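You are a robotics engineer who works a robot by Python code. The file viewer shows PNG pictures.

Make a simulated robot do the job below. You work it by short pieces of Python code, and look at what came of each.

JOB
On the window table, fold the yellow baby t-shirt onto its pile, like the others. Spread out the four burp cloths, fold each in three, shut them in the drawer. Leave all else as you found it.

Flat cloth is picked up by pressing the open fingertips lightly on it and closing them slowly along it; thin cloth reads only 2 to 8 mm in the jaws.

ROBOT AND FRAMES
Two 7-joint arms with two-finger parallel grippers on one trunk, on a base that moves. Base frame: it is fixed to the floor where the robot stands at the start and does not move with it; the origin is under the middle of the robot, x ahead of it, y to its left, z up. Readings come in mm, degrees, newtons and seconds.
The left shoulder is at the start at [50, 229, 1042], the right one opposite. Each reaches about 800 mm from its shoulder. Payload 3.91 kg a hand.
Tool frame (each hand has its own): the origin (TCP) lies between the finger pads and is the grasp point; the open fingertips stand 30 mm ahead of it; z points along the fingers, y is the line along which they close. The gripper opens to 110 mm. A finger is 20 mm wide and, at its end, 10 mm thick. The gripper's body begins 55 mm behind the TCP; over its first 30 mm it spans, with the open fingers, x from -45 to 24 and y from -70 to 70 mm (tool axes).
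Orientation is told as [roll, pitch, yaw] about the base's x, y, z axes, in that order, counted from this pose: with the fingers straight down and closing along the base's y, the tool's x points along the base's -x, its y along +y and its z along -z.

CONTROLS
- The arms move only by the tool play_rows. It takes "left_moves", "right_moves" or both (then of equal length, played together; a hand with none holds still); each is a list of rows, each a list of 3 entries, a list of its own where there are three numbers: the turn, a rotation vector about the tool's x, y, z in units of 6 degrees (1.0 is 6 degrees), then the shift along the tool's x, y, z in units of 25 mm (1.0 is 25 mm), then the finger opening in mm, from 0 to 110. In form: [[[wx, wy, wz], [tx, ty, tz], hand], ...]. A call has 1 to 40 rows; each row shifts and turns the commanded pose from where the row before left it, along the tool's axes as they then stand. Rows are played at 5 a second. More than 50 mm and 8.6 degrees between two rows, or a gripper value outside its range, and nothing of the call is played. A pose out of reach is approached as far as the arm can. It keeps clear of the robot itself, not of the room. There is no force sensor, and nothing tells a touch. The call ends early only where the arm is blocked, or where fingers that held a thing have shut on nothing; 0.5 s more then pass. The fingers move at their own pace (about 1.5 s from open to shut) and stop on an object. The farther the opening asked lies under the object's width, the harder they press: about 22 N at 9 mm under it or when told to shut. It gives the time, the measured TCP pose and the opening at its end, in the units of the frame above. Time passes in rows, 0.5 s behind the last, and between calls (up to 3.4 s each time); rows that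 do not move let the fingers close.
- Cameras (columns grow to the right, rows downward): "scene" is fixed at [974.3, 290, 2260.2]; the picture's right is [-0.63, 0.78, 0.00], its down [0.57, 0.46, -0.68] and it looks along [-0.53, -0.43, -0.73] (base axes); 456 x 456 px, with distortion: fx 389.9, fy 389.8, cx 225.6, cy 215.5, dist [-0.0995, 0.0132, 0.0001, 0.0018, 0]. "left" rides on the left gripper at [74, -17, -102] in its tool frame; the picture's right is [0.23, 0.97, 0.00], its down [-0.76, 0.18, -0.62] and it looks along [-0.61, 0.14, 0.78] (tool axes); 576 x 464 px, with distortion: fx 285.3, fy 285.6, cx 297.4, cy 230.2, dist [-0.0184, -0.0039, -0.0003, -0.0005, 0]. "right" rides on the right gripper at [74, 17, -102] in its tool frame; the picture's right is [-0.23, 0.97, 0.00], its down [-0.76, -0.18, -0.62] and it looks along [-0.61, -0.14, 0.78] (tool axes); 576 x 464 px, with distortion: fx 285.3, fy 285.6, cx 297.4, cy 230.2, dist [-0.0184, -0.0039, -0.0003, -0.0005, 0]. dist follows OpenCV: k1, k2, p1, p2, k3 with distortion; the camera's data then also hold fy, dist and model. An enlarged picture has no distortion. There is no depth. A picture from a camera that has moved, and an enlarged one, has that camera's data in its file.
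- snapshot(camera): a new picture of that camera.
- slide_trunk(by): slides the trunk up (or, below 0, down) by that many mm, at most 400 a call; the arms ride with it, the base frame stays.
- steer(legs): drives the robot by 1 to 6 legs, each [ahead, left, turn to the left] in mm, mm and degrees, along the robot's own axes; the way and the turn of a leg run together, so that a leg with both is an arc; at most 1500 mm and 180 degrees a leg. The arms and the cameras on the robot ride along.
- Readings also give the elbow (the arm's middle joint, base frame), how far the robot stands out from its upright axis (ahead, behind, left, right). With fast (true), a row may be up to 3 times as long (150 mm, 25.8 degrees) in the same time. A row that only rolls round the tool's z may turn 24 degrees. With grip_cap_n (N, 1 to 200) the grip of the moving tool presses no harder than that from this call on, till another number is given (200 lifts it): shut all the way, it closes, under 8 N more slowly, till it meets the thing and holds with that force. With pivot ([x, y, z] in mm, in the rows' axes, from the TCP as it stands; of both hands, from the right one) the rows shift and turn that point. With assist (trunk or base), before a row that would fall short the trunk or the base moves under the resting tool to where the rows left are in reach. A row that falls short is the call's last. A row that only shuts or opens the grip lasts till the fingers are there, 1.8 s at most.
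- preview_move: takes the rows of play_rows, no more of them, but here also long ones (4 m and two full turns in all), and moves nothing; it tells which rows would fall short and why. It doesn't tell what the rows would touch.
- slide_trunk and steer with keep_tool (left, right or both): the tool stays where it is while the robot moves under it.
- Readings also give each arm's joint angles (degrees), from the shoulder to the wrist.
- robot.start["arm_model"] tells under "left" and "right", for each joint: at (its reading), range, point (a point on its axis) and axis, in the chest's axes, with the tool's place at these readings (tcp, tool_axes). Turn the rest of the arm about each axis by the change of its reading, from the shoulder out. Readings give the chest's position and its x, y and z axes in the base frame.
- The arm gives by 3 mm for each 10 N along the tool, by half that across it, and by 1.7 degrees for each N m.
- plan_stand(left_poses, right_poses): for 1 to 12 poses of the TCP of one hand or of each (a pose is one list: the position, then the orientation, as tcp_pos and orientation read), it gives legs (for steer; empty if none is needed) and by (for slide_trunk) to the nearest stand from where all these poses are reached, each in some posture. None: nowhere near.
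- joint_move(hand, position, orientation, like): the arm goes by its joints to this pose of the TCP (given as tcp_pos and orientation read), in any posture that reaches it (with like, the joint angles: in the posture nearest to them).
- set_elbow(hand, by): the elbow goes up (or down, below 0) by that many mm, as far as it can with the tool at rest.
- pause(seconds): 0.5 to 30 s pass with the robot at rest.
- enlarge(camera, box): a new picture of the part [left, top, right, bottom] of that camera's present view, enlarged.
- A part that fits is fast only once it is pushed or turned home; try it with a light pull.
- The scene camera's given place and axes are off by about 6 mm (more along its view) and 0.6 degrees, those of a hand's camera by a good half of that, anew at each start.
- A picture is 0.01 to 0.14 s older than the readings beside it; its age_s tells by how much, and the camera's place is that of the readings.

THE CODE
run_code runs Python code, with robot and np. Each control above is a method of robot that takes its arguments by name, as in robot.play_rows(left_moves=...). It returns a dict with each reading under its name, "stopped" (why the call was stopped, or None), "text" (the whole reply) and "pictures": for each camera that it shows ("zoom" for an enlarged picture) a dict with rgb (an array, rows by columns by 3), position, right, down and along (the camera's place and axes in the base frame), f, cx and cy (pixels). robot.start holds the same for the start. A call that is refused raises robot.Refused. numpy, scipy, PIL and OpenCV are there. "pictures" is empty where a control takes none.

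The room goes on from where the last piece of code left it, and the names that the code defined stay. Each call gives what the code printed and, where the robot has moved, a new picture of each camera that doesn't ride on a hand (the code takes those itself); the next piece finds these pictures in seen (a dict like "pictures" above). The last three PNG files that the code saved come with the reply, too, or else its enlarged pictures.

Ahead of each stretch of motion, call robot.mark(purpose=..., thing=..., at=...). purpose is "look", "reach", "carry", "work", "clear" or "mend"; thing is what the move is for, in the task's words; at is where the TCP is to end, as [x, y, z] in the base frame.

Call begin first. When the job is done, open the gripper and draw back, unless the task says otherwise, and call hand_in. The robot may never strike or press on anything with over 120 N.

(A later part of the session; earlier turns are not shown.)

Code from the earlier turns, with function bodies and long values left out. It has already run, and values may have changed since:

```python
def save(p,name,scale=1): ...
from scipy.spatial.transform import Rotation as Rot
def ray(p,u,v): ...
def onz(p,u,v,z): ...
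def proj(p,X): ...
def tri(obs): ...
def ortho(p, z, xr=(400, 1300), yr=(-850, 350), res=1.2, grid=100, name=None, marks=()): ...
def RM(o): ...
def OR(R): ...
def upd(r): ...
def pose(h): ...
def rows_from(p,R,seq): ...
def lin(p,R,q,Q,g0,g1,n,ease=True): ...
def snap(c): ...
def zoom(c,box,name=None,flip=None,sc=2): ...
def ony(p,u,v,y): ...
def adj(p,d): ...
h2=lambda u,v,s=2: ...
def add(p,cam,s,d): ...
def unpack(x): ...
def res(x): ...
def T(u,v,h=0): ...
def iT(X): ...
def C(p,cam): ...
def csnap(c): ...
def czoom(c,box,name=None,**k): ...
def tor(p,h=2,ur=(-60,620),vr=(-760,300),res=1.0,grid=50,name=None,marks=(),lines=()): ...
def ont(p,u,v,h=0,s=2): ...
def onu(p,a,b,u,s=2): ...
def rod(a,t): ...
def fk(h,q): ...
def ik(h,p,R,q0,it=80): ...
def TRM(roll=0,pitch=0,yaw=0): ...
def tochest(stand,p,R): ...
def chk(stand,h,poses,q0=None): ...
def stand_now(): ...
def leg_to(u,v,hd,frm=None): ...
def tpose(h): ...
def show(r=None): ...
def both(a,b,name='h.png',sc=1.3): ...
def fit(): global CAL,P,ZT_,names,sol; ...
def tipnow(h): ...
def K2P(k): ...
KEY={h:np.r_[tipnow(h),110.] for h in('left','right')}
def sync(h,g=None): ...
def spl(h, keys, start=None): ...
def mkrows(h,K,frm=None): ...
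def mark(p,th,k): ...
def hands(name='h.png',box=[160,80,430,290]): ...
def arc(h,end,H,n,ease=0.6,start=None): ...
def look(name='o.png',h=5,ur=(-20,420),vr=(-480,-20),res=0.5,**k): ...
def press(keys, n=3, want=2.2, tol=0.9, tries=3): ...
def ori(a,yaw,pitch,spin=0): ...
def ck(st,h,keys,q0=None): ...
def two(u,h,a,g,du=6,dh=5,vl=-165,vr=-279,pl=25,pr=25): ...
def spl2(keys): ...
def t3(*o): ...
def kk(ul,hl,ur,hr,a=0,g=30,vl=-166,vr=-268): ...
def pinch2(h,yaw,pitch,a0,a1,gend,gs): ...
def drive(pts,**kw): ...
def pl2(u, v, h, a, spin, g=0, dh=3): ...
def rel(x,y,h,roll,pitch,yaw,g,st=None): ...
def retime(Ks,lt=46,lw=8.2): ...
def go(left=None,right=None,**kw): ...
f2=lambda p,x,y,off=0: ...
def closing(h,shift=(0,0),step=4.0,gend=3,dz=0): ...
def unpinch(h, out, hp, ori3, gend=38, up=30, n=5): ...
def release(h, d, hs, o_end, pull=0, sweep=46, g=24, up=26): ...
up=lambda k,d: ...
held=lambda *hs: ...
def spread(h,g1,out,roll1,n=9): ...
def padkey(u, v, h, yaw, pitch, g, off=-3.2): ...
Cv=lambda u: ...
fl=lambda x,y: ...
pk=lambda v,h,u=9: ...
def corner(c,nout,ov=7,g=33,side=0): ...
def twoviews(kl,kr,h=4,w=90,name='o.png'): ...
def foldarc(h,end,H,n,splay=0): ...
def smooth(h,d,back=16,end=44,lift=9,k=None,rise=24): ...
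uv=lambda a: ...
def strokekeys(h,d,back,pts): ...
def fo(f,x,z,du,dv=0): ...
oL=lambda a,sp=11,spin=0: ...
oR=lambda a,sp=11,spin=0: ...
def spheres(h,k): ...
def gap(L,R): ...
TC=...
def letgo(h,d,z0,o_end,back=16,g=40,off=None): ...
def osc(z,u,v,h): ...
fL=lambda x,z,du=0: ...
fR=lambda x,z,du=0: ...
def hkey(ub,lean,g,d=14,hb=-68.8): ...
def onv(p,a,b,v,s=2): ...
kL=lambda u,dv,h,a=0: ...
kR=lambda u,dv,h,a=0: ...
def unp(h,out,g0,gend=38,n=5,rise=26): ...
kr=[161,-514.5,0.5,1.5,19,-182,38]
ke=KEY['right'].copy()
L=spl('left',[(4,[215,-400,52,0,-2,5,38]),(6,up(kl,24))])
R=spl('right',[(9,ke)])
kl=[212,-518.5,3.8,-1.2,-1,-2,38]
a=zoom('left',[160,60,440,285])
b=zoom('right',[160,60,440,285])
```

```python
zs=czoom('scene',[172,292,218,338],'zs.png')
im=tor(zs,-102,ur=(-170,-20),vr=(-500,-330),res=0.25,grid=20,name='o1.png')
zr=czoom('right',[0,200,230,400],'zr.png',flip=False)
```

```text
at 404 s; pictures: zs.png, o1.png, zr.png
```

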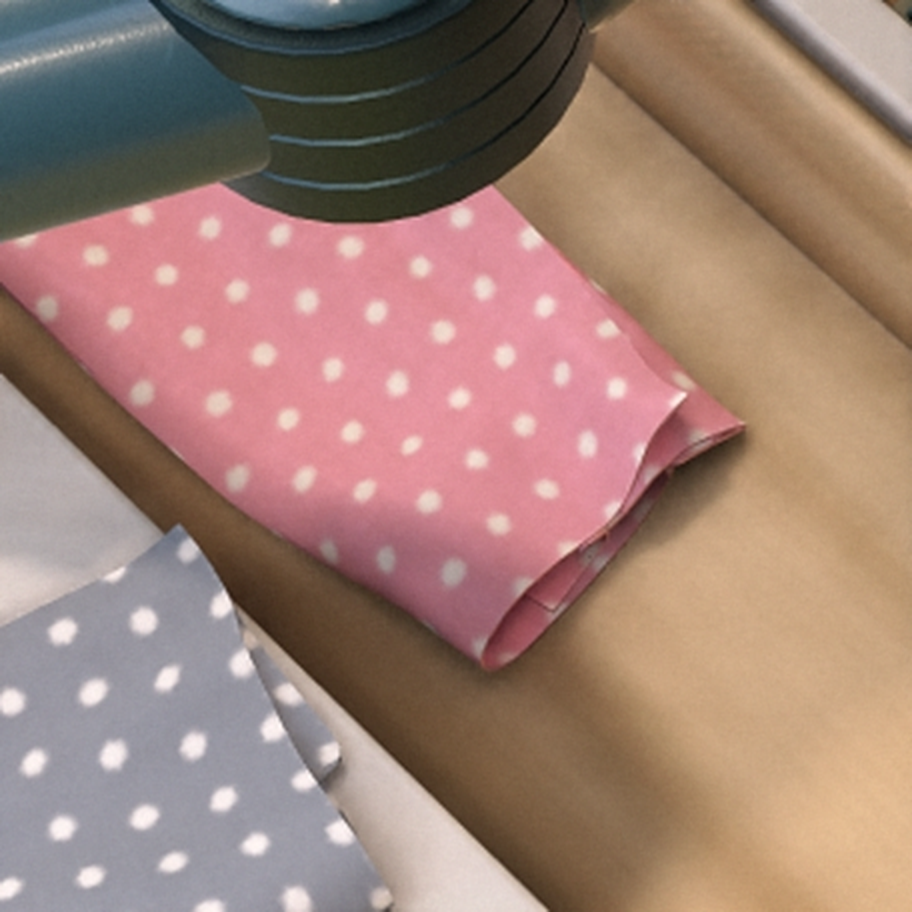

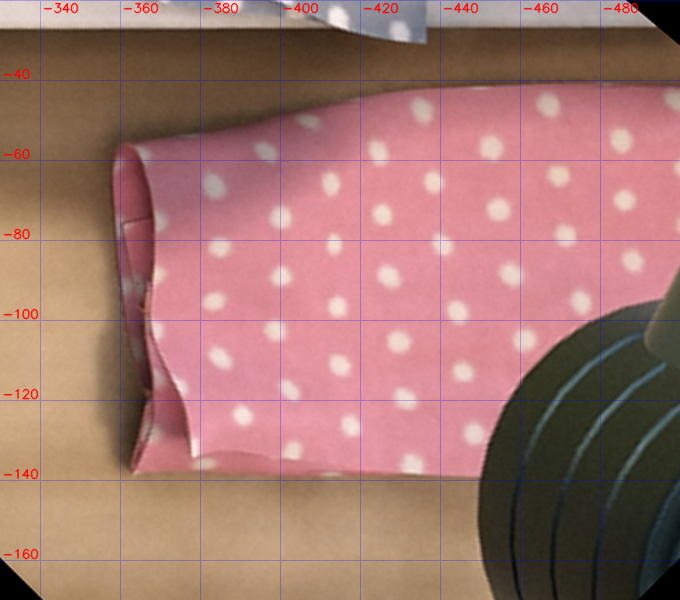

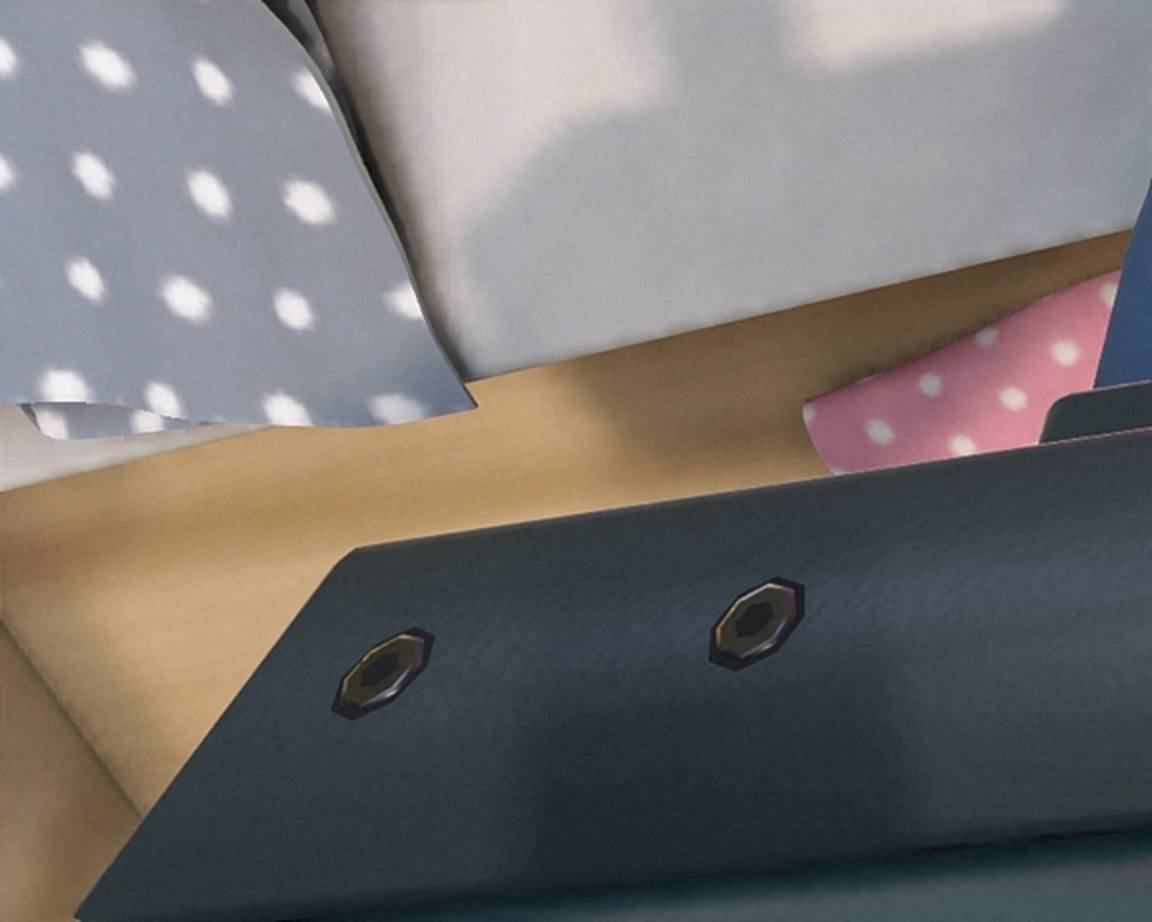

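```python
def pairkeys(u,v,h,phi,S,pl,pr_,ol,orr,a=0,yl=0,yr=-180):
    # phi: direction from the right hand to the left hand; pitches pl, pr_ about each closing axis; a: lean about the held edge
    e=uv(phi)*S/2;ax=np.r_[uv(phi),0];out=[]
    for s,y,p,o in((1,yl,pl,ol),(-1,yr,pr_,orr)):
        Rm=Rot.from_rotvec(ax*np.radians(a)).as_matrix()@RM([0,p,y+phi]);oo=OR(Rm);oo[2]+=360*round((y+phi-oo[2])/360)
        out.append([u+s*e[0]+o[0],v+s*e[1]+o[1],h+o[2],*oo,0])
    return out
mix=lambda a,b,s:np.array(a,float)*(1-s)+np.array(b,float)*s
def tk(u,v,h,phi,a=0):
    s=np.clip((phi+2)/92,0,1)
    return pairkeys(u,v,h,phi,172.5,mix(-1,9,s),mix(19,8,s),mix((6,2,2.8),(5,1,2.2),s),mix((0,0,-2.6),(1,0,-3.4),s),a)
print(np.round(tk(120,-533,5,-2),1),KEY)
path=[(3,118,-530,45,-1,0),(4,88,-515,82,22,0),(4,20,-490,86,56,0),(4,-30,-468,62,86,-2),(3,-38,-465,8,90,-6),(3,-39,-465,-36,90,-8),(3,-69,-465,-47,90,-7),(2,-90,-465,-68,90,-3),(3,-98,-465,-90,90,0)]
Ks=spl2([(n,tk(*p)) for n,*p in path])
print(gap(Ks['left'],Ks['right']))
mark('carry',TC,Ks['left'][-1])
r=go(**Ks)
a=zoom('left',[60,0,516,364]);b=zoom('right',[60,0,516,364]);both(a,b)
z2=look('o1.png',h=-96,ur=(-240,60),vr=(-660,-280),res=0.5)
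```

```text
[[ 212.2 -534.     7.8   -0.    -1.    -2.     0. ]
 [  33.8 -530.     2.4    0.    19.  -182.     0. ]] {'left': array([ 211.5, -533.5,    3.8,   -1.2,   -1. ,   -2. ,    0. ]), 'right': array([  33.5, -529.5,    0.5,    1.5,   19. , -182. ,    0. ])}
[ 6  5  5  5  3  3  3  2  1  0 -1 -4 -6 -5 -4 -5 -5 -5 -5 -5 -5 -5 -5 -5
 -5 -5 -5 -5 -5]
left 30 rows, max step 29.3 8.0
right 30 rows, max step 19.8 8.0
left tip [ -92.5 -377.9  -87.9   -0.1    8.8   89.9] err [ 0.5 -0.2 -0.1 -0.1 -0.2 -0.1] g 5.0
right tip [ -96.6 -551.4  -93.1    0.     8.   -90.1] err [ 0.4 -0.2  0.3  0.   0.  -0.1] g 4.8
at 410 s; pictures: scene, h.png, o1.png
```

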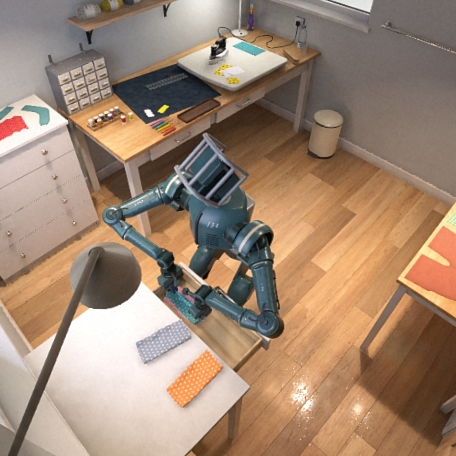

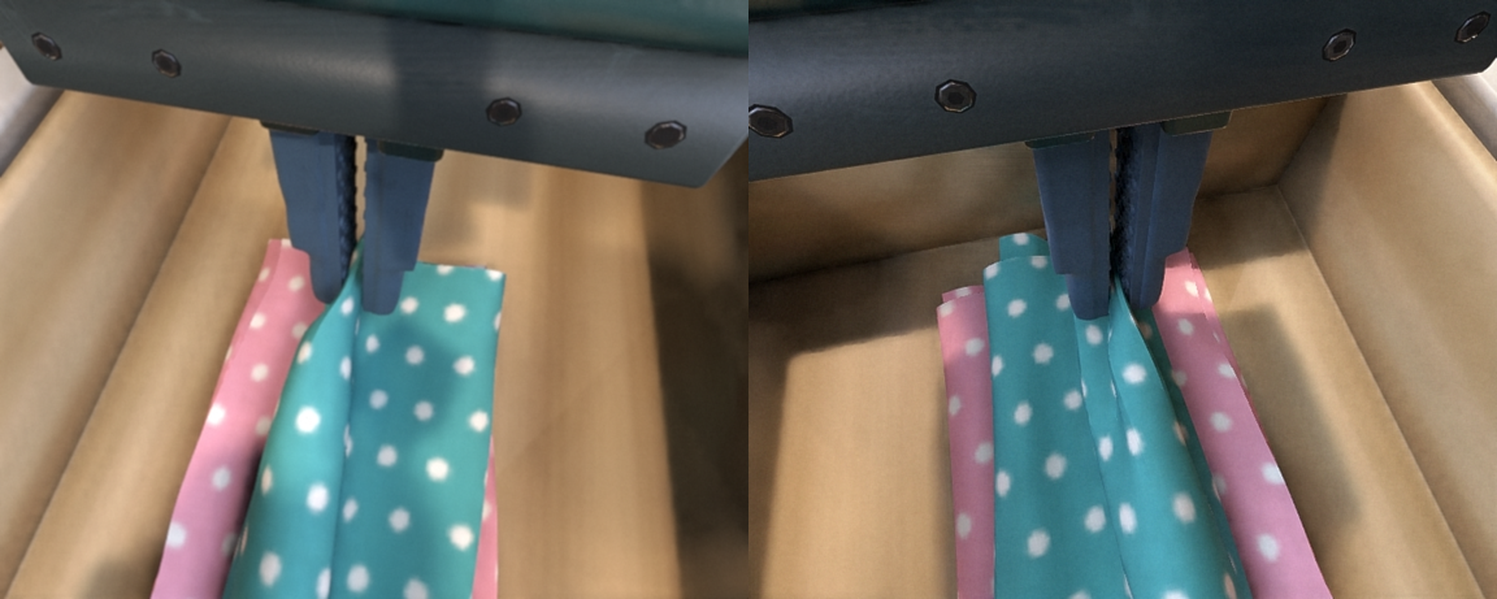

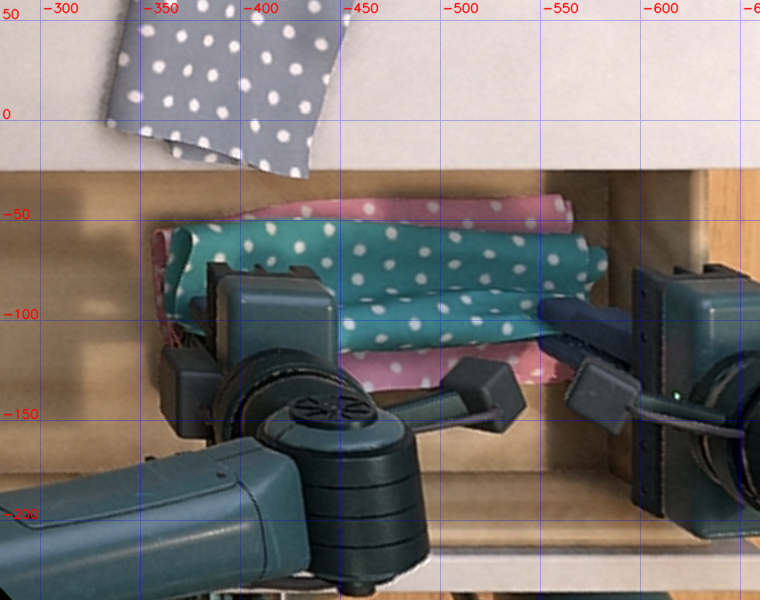

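```python
kl=[-92,-377.7,-101,*oL(0,9),0];kr=[-95,-551.2,-104.8,*oR(0,8),0]
r=press(dict(left=kl,right=kr),n=3,want=2.5)
L=unp('left',(-1,0),5,gend=42,n=6);R=unp('right',(-1,0),5,gend=42,n=6)
mark('clear',TC,L[-1])
r=go(left=L,right=R,quiet=True)
a=zoom('left',[110,30,470,320]);b=zoom('right',[110,30,470,320]);both(a,b)
z2=look('o1.png',h=-95,ur=(-200,20),vr=(-620,-320),res=0.35)
```

```text
left tip [ -91.7 -379.9  -97.4   -0.3    9.3   89.8] err [ 0.3 -2.2  3.6 -0.3  0.3 -0.2] g 5.0
right tip [ -93.9 -550.4 -101.1    0.3    8.3  -90. ] err [ 1.1  0.8  3.7  0.3  0.3 -0. ] g 4.8
left tip [-111.2 -377.5  -75.4   -0.1    8.9   89.8] err [-0.7  0.2 -0.4 -0.1 -0.1 -0.2] g 42.5
right tip [-113.2 -551.9  -78.4    0.1    7.9  -89.7] err [ 0.3 -0.7  0.4  0.1 -0.1  0.3] g 42.0
at 414 s; pictures: scene, h.png, o1.png
```

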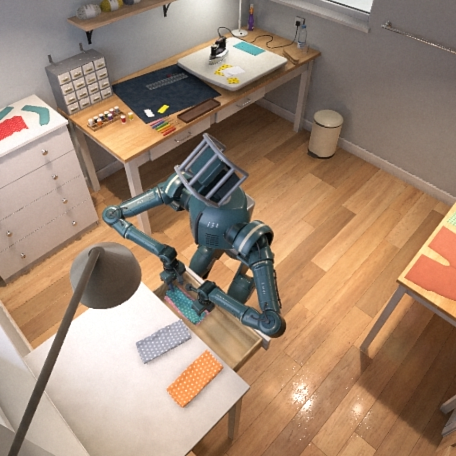

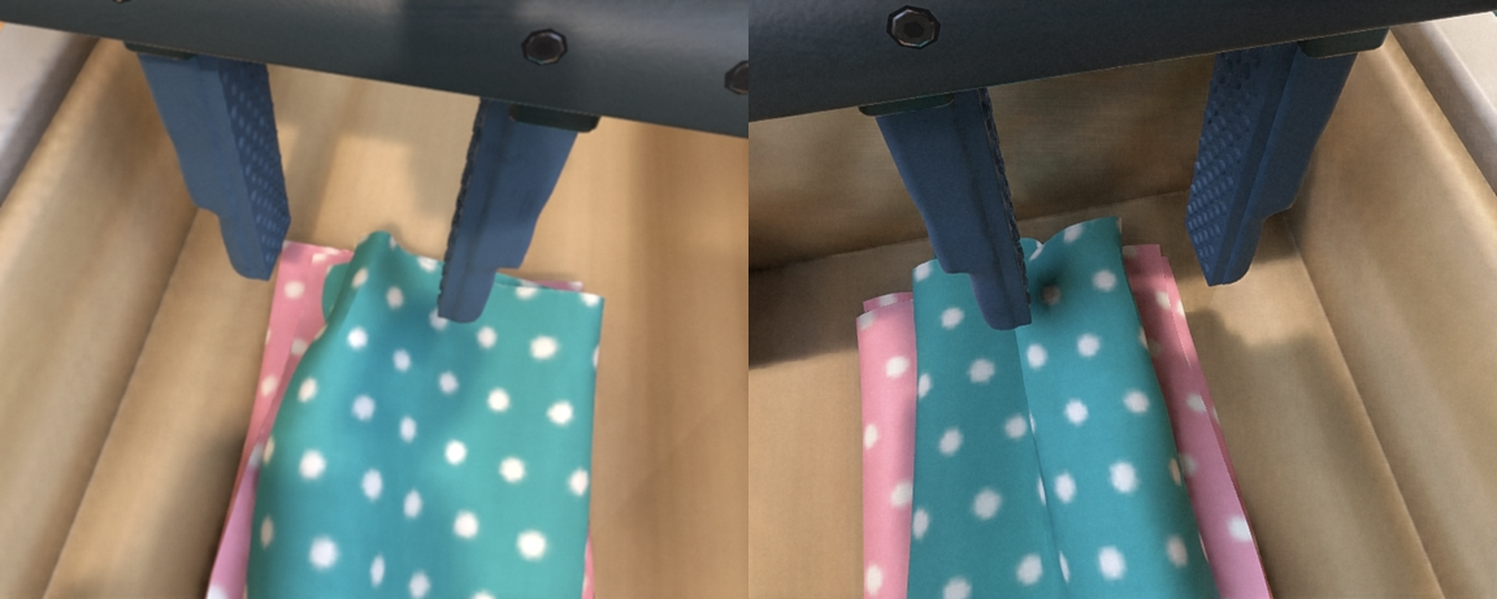

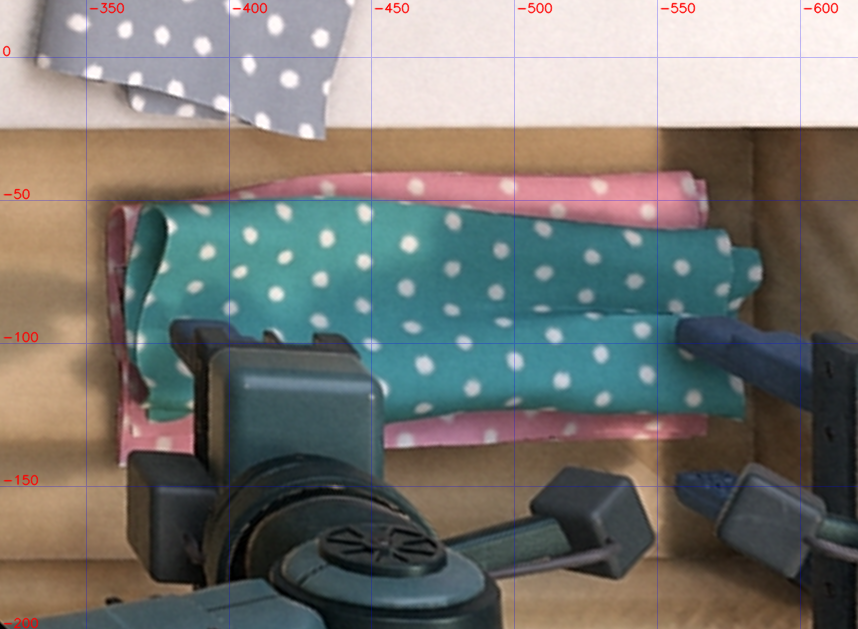

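```python
zl=czoom('left',[170,20,430,230],'zl.png',flip=True)
zr=czoom('right',[170,20,430,230],'zr.png',flip=True)
zs=czoom('scene',[160,280,215,335],'zs.png')
```

```text
at 414 s; pictures: zl.png, zr.png, zs.png
```

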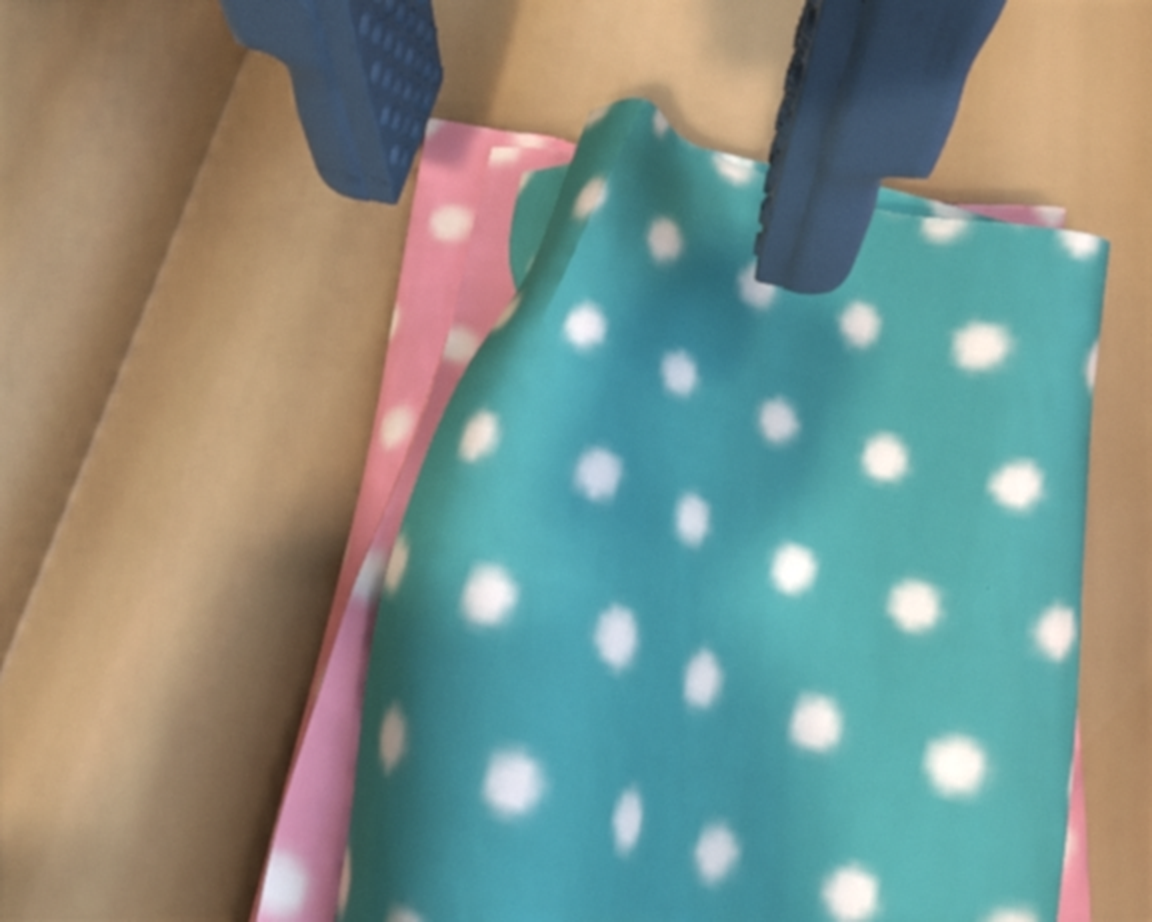

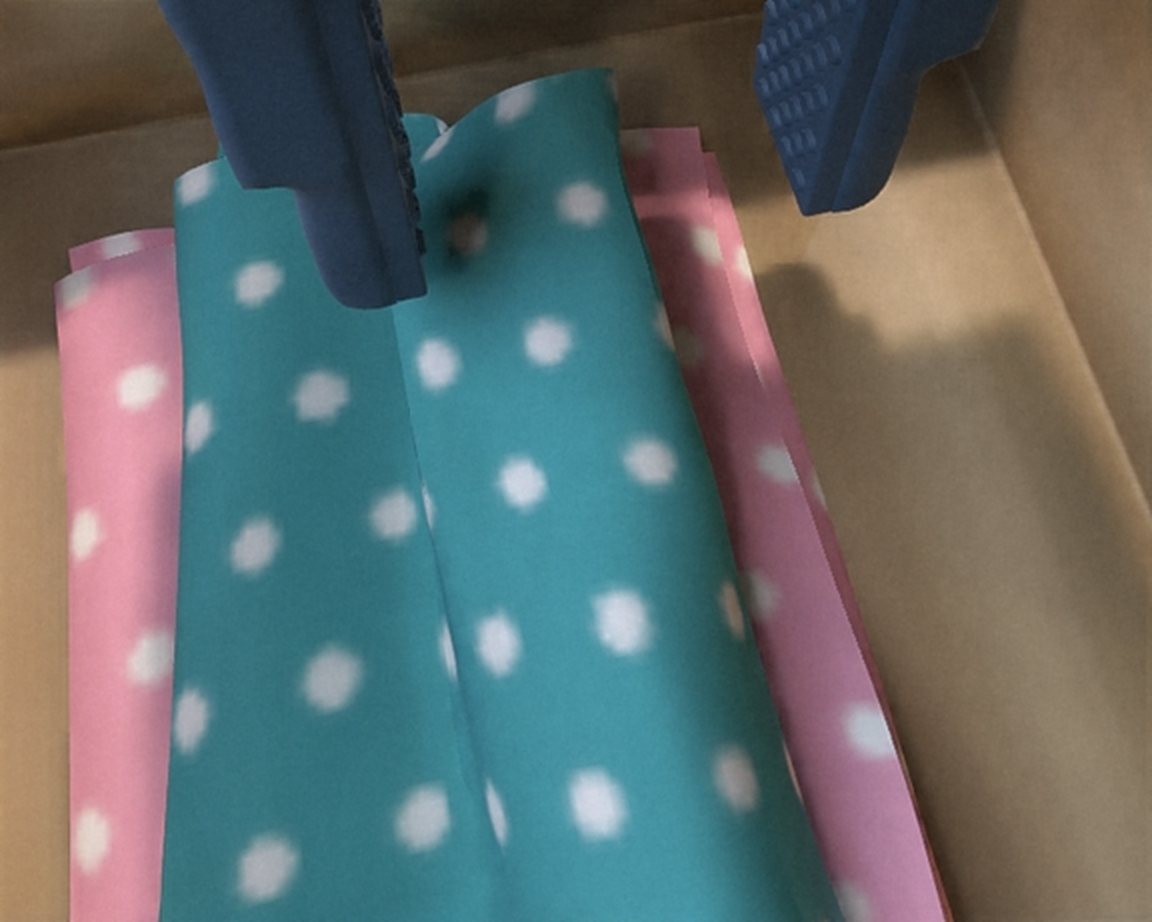

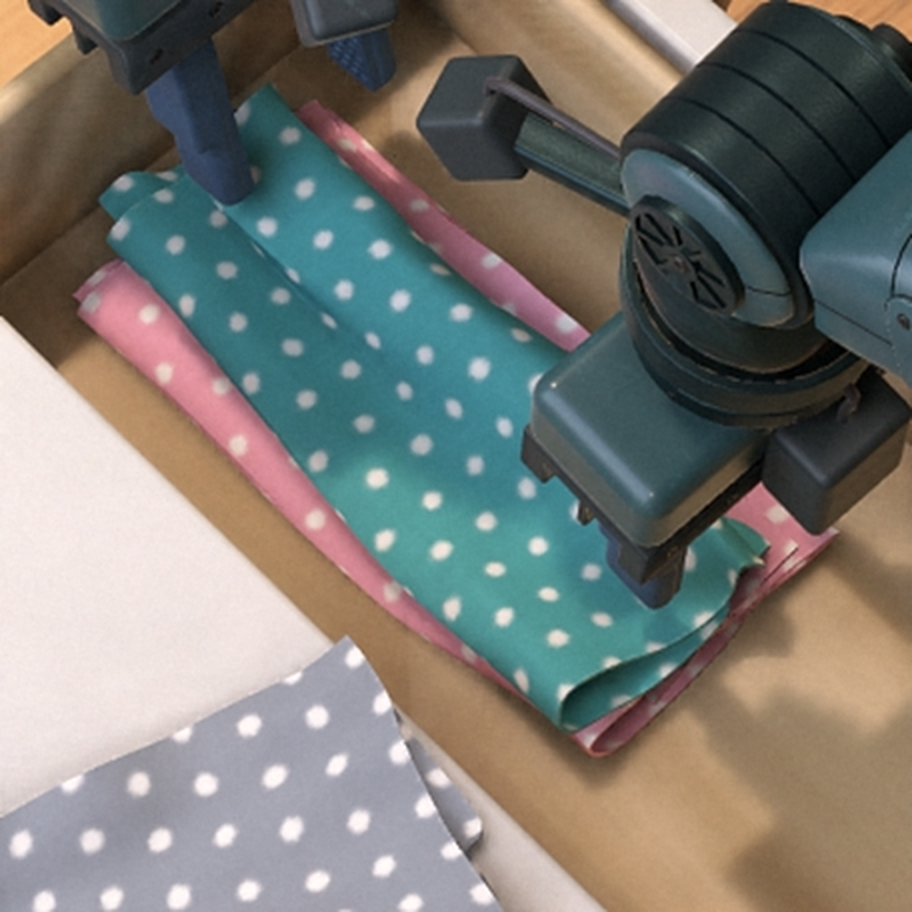

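```python
PR=[((197,183),(120,228)),((258,283),(175,244)),((199,425),(187,305)),((254,546),(238,321)),((320,395),(226,269)),((331,678),(292,346)),((394,514),(281,296)),((437,363),(267,227)),((498,643),(343,289)),((521,482),(323,239)),((547,341),(304,187)),((597,803),(399,302)),((622,622),(379,249)),((581,204),(290,134)),((650,461),(364,203)),((737,778),(438,269)),((610,70),(272,85)),((140,385),(150,313)),((698,128),(318,101))]
for a_,b_ in PR:
    X,e=t3((zr,fl(*a_)),(zs,b_));print('R',X.round(1),np.round(e,1))
PL=[((981,346),(557,638)),((1016,485),(505,616)),((955,765),(441,549)),((914,606),(495,569)),((885,458),(548,594)),((860,325),(602,620)),((816,722),(485,521)),((793,568),(539,546)),((777,420),(592,572)),((702,678),(527,488)),((630,100),(762,557)),((428,120),(838,533)),((1108,240),(563,700))]
for a_,b_ in PL:
    X,e=t3((zl,fl(*a_)),(zs,b_));print('L',X.round(1),np.round(e,1))
```

```text
R [ -65.  -570.6  -92.3] [1.1 1.1]
R [ -72.  -554.3  -89.7] [1.2 1.2]
R [ -63.  -539.1  -93.2] [0.9 0.9]
R [ -68.9 -523.5  -89.9] [0.9 0.9]
R [ -77.7 -539.2  -91.6] [1. 1.]
R [ -75.4 -508.6  -93. ] [0.8 0.8]
R [ -84.3 -524.3  -95.8] [0.7 0.7]
R [ -92.4 -538.   -84.8] [0.8 0.8]
R [ -94.1 -507.3  -83.1] [0.7 0.7]
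R [ -99.5 -521.9  -80.2] [0.6 0.6]
R [-104.8 -535.1  -74.4] [0.9 0.9]
R [-101.  -491.5  -79.1] [0.6 0.6]
R [-106.7 -505.8  -74.7] [0.6 0.6]
R [-111.6 -548.4  -69.9] [0.9 0.9]
R [-113.2 -520.   -74.8] [0.4 0.4]
R [-114.6 -490.5  -76.6] [0.4 0.4]
R [-120.  -567.2  -75.4] [0.8 0.8]
R [ -55.3 -546.6  -97.4] [0.9 0.9]
R [-133.6 -566.2  -97.4] [0.4 0.4]
L [ -62.1 -386.7  -79.8] [1.6 1.6]
L [ -57.  -401.5  -80.2] [1.4 1.4]
L [ -60.1 -430.3  -85. ] [0.8 0.8]
L [ -66.  -415.8  -85.2] [1.2 1.2]
L [ -71.  -400.5  -85.8] [1.6 1.6]
L [ -75.9 -385.   -86.8] [2. 2.]
L [ -74.7 -429.4  -87.8] [1. 1.]
L [ -79.7 -414.2  -89. ] [1.7 1.7]
L [ -84.2 -398.2  -88.8] [1.9 1.9]
L [ -88.1 -427.8  -85.3] [1.5 1.5]
L [-112.5 -364.   -77.3] [4.9 4.9]
L [-142.5 -363.5 -101.7] [2.8 2.8]
L [ -49.6 -371.3  -76.2] [2.4 2.4]
at 414 s; pictures: none, as the robot has not moved
```

```python
kl=[-118,-382,-48,*oL(-16,9),32];kr=[-122,-549,-52,*oR(-16,9),32]
L=spl('left',[(2,[-112,-379,-58,*oL(-4,9),40]),(3,kl)]);R=spl('right',[(2,[-115,-551,-62,*oR(-4,8.5),40]),(3,kr)])
print(gap(L,R))
mark('mend',TC,kl)
r=go(left=L,right=R,quiet=True)
zl=czoom('left',[150,30,430,255],'zl.png',flip=True)
zr=czoom('right',[170,30,450,255],'zr.png',flip=True)
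zs=czoom('scene',[160,280,215,335],'zs.png')
```

```text
[-5 -5 -7 -8 -9]
PREVIEW: left hand would fall short: row 3, 4, 5 (row 3: joint 4 at its end (1 is at the shoulder); short by 3.0 mm and 1.0 degrees; the last pose is in reach with the trunk moved by 100.0 mm; with assist the robot looks for a place from which the rows are in reach)
at 414 s; pictures: scene, zl.png, zr.png, zs.png
```

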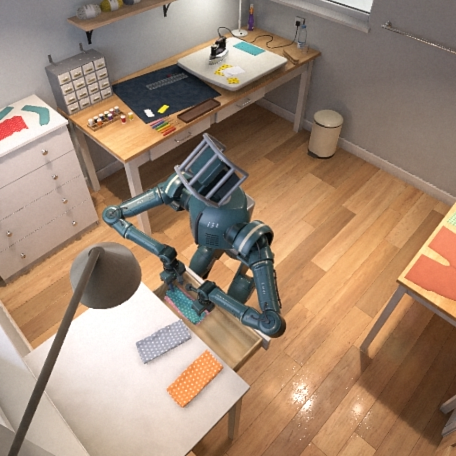

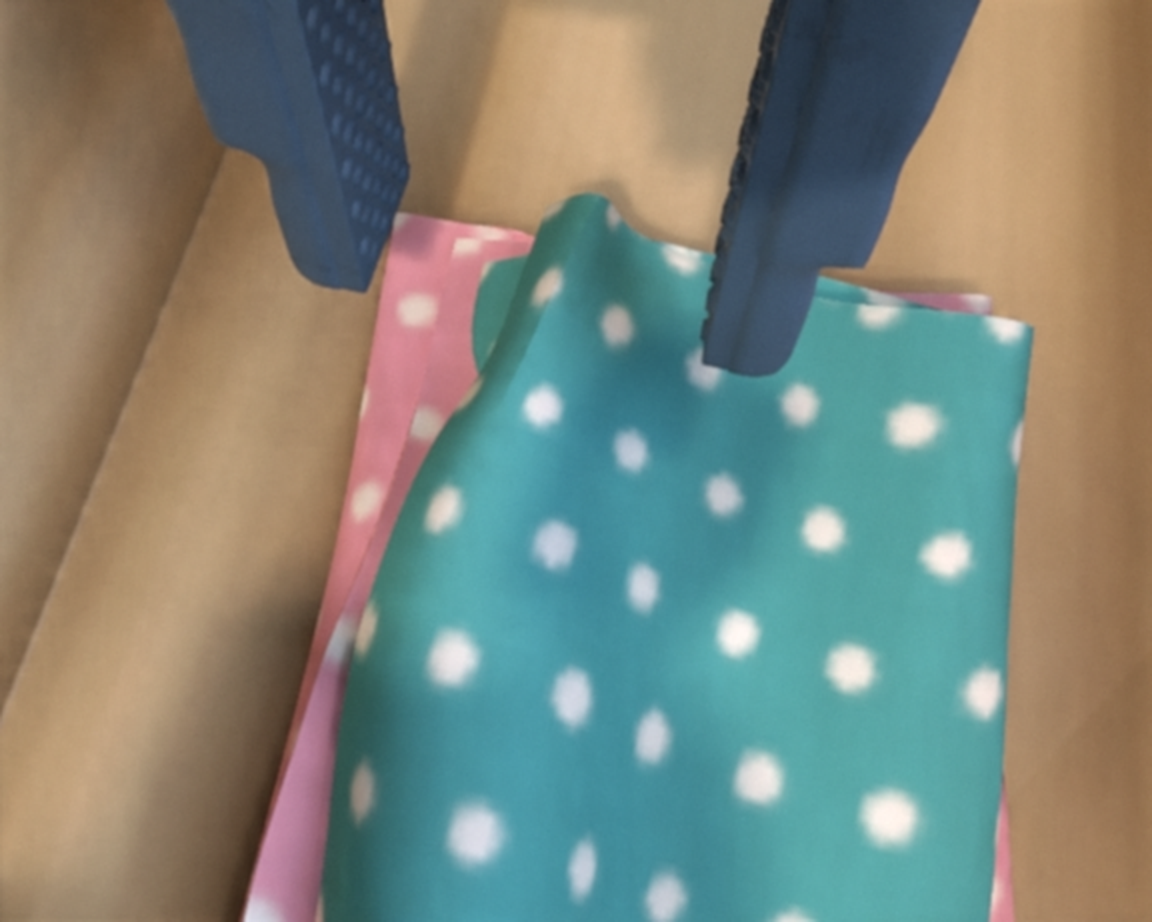

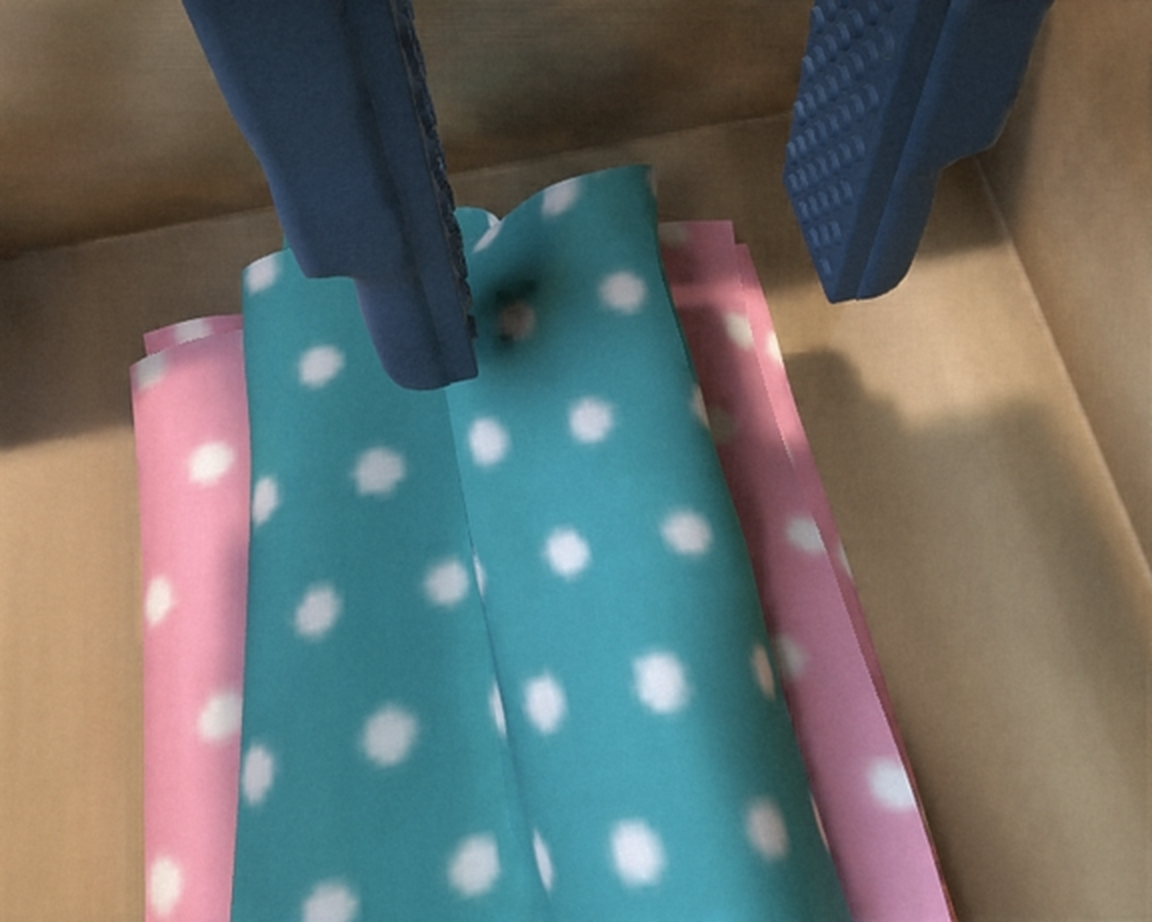

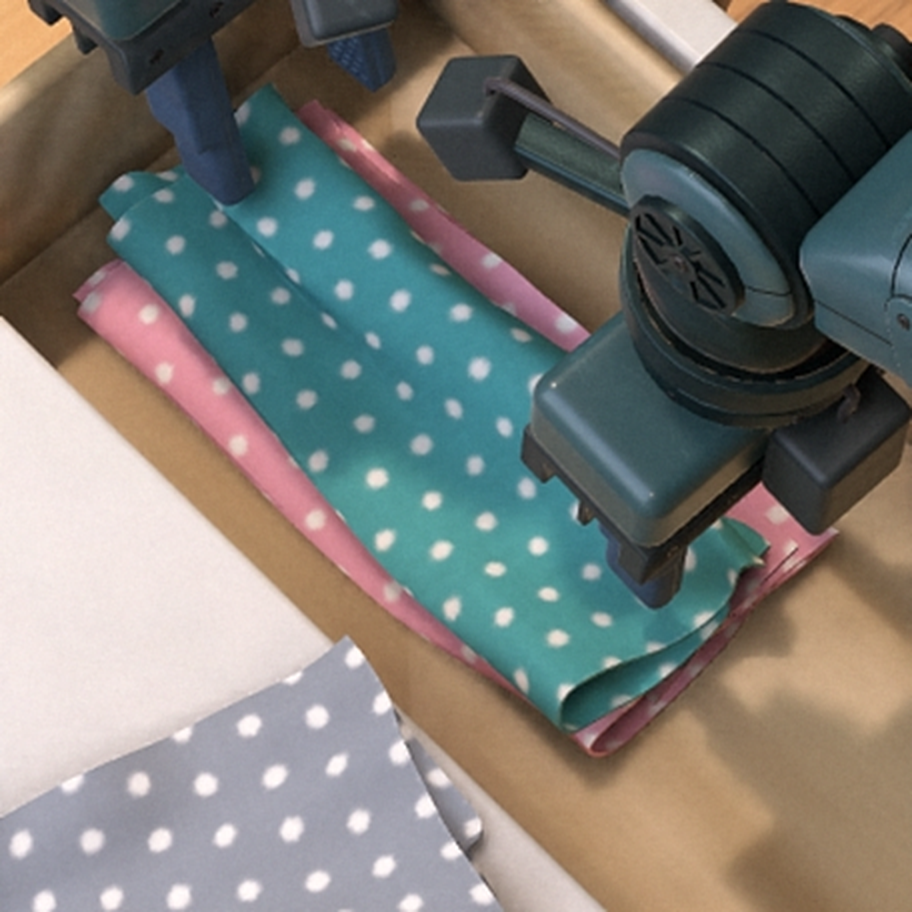

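```python
a=snap('left');b=snap('right');both(a,b,'h.png',1.5)
print(tipnow('left').round(1),tipnow('right').round(1))
z=look('o.png',-95,ur=(-260,60),vr=(-640,-60),res=0.6)
```

```text
[-111.2 -377.5  -75.4   -0.1    8.9   89.8] [-113.2 -551.9  -78.4    0.1    7.9  -89.7]
at 414 s; pictures: h.png, o.png
```

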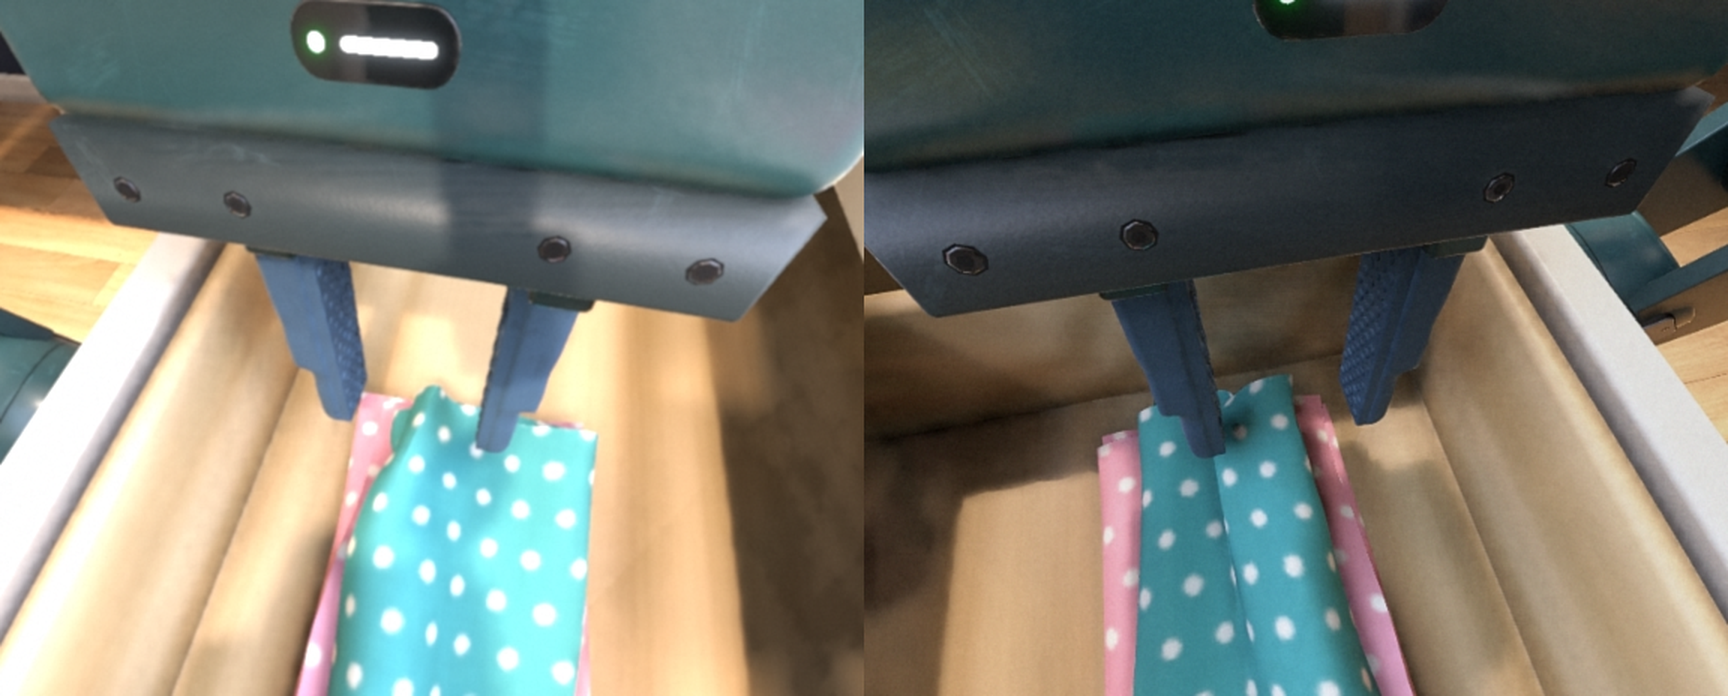

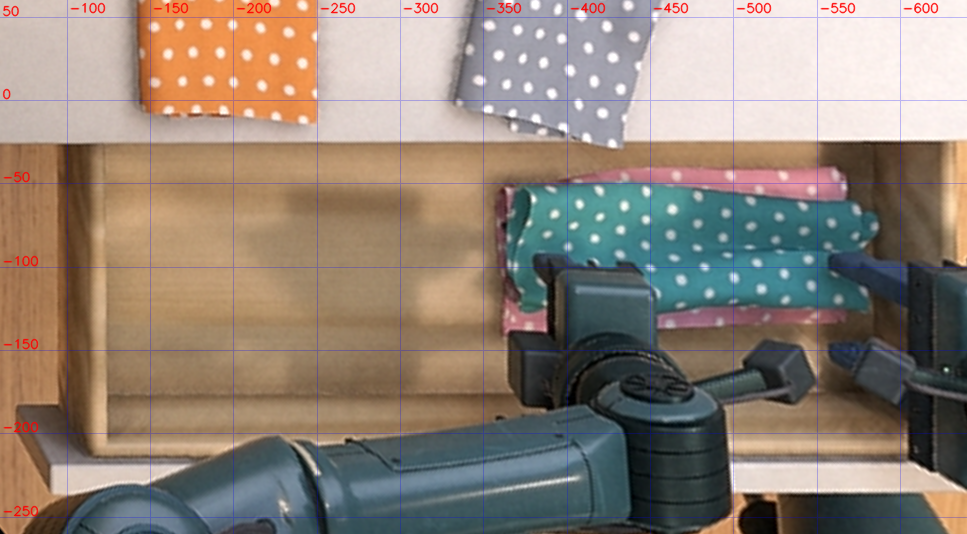

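```python
def nk(h,upad,ht,g,v=None):
    # key from the near pad's true u and the tip's true height
    o={'left':(5,2.6),'right':(0.5,-1.1)}[h];k=KEY[h].copy()
    k[0]=upad+o[0]+g/2;k[2]=ht+o[1];k[6]=g
    if v is not None:k[1]=v
    return k
vl,vr=-384,-550
path=[(3,-120,-79,34),(2,-111,-83,30),(2,-105,-90,30),(2,-103,-97,30)]
L=spl('left',[(n,nk('left',u,h,g,vl)) for n,u,h,g in path]);R=spl('right',[(n,nk('right',u-1,h,g,vr)) for n,u,h,g in path])
print(L.round(1));print(R.round(1));print(gap(L,R), gap([KEY['left']],[KEY['right']]))
mark('mend',TC,L[-1])
r=go(left=L,right=R)
a=snap('left');b=snap('right');both(a,b,'h.png',1.5)
z=look('o.png',-95,ur=(-220,20),vr=(-640,-300),res=0.4)
```

```text
[[-108.1 -379.3  -75.2    0.     9.    90.    39.3]
 [-102.9 -382.4  -75.7    0.     9.    90.    36.7]
 [ -98.  -384.   -76.4    0.     9.    90.    34. ]
 [ -94.4 -384.   -78.     0.     9.    90.    32. ]
 [ -91.  -384.   -80.4    0.     9.    90.    30. ]
 [ -87.6 -384.   -83.7    0.     9.    90.    30. ]
 [ -85.  -384.   -87.4    0.     9.    90.    30. ]
 [ -83.6 -384.   -91.8    0.     9.    90.    30. ]
 [ -83.  -384.   -94.4    0.     9.    90.    30. ]]
[[-111.7 -550.9  -79.     0.     8.   -90.    39.3]
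 [-107.6 -550.3  -79.4    0.     8.   -90.    36.7]
 [-103.5 -550.   -80.1    0.     8.   -90.    34. ]
 [-100.  -550.   -81.6    0.     8.   -90.    32. ]
 [ -96.5 -550.   -84.1    0.     8.   -90.    30. ]
 [ -93.1 -550.   -87.4    0.     8.   -90.    30. ]
 [ -90.5 -550.   -91.1    0.     8.   -90.    30. ]
 [ -89.1 -550.   -95.5    0.     8.   -90.    30. ]
 [ -88.5 -550.   -98.1    0.     8.   -90.    30. ]]
[ -7 -10 -12 -12 -12 -12 -12 -12 -12] [-5]
left 9 rows, max step 6.0 0
right 9 rows, max step 4.7 0
left tip [ -82.7 -384.   -94.2    0.     8.9   89.8] err [ 0.3 -0.   0.2  0.  -0.1 -0.2] g 29.3
right tip [ -88.7 -550.7  -98.     0.     7.8  -90.2] err [-0.2 -0.7  0.1  0.  -0.2 -0.2] g 30.2
at 416 s; pictures: scene, h.png, o.png
```

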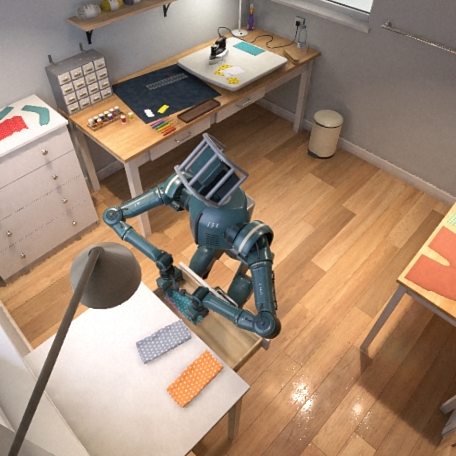

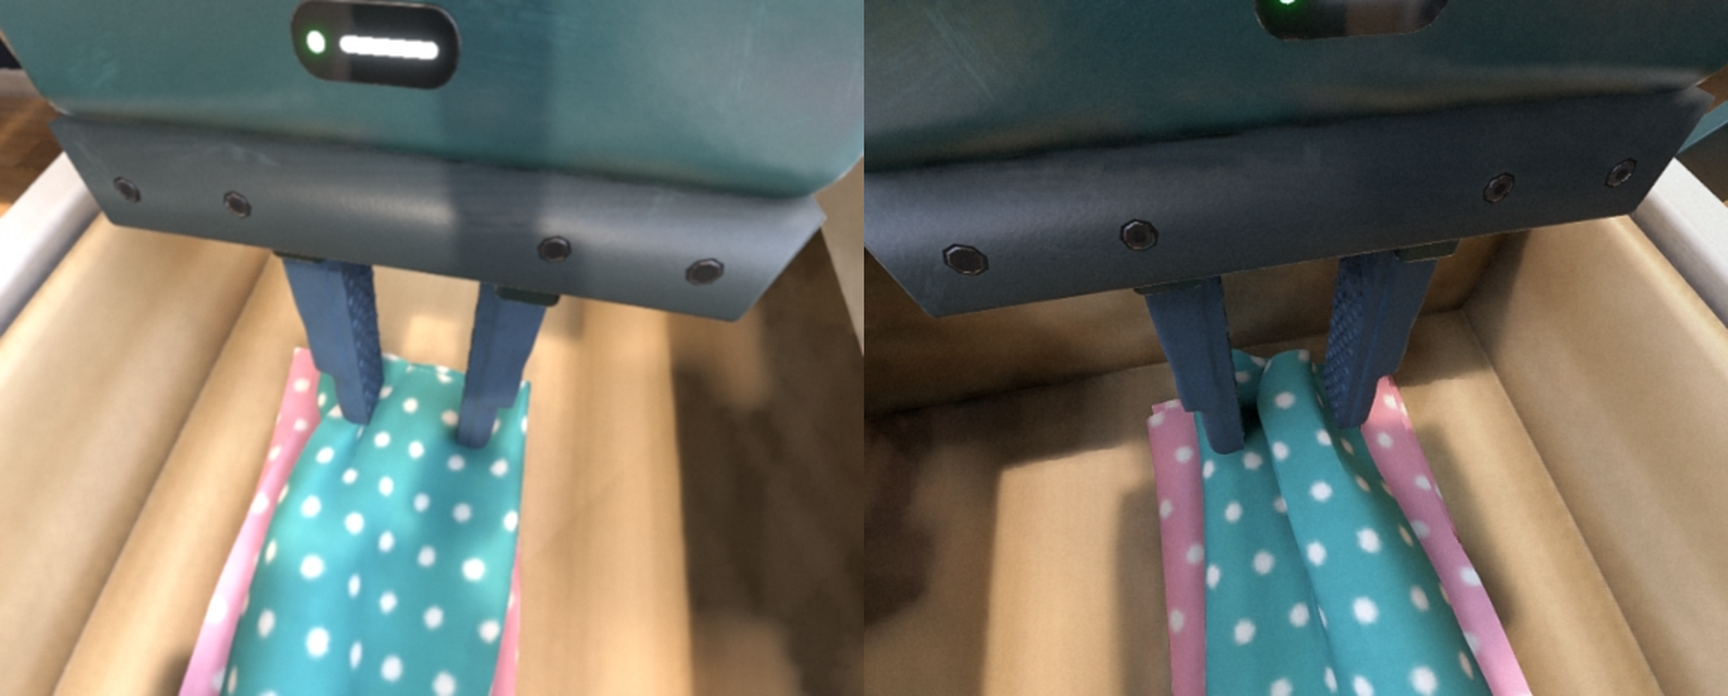

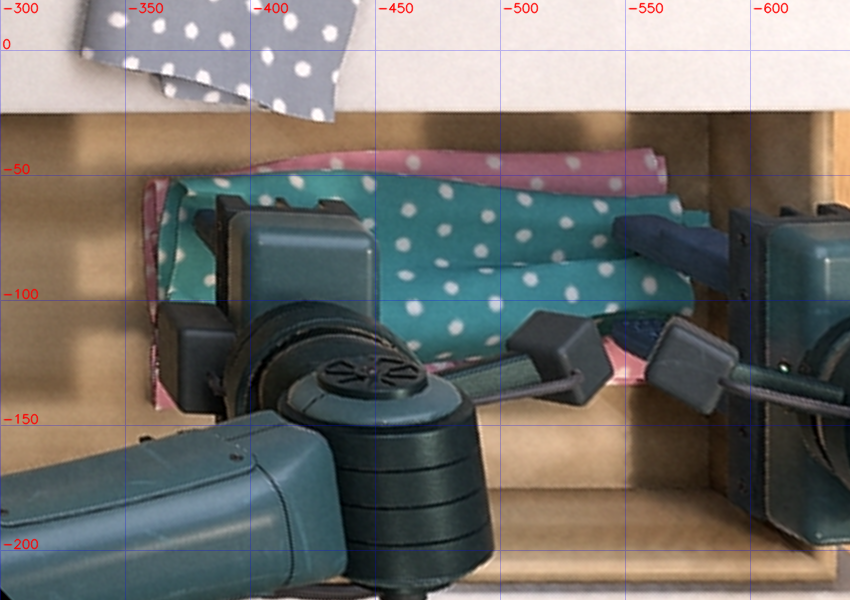

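```python
def zz(c,x0,y0,x1,y1,name):
    # box in flipped picture pixels (scale 1)
    return czoom(c,[575-x1,463-y1,575-x0,463-y0],name)
zl=zz('left',150,190,390,400,'a.png');zr=zz('right',160,190,420,410,'b.png')
```

```text
at 416 s; pictures: a.png, b.png
```

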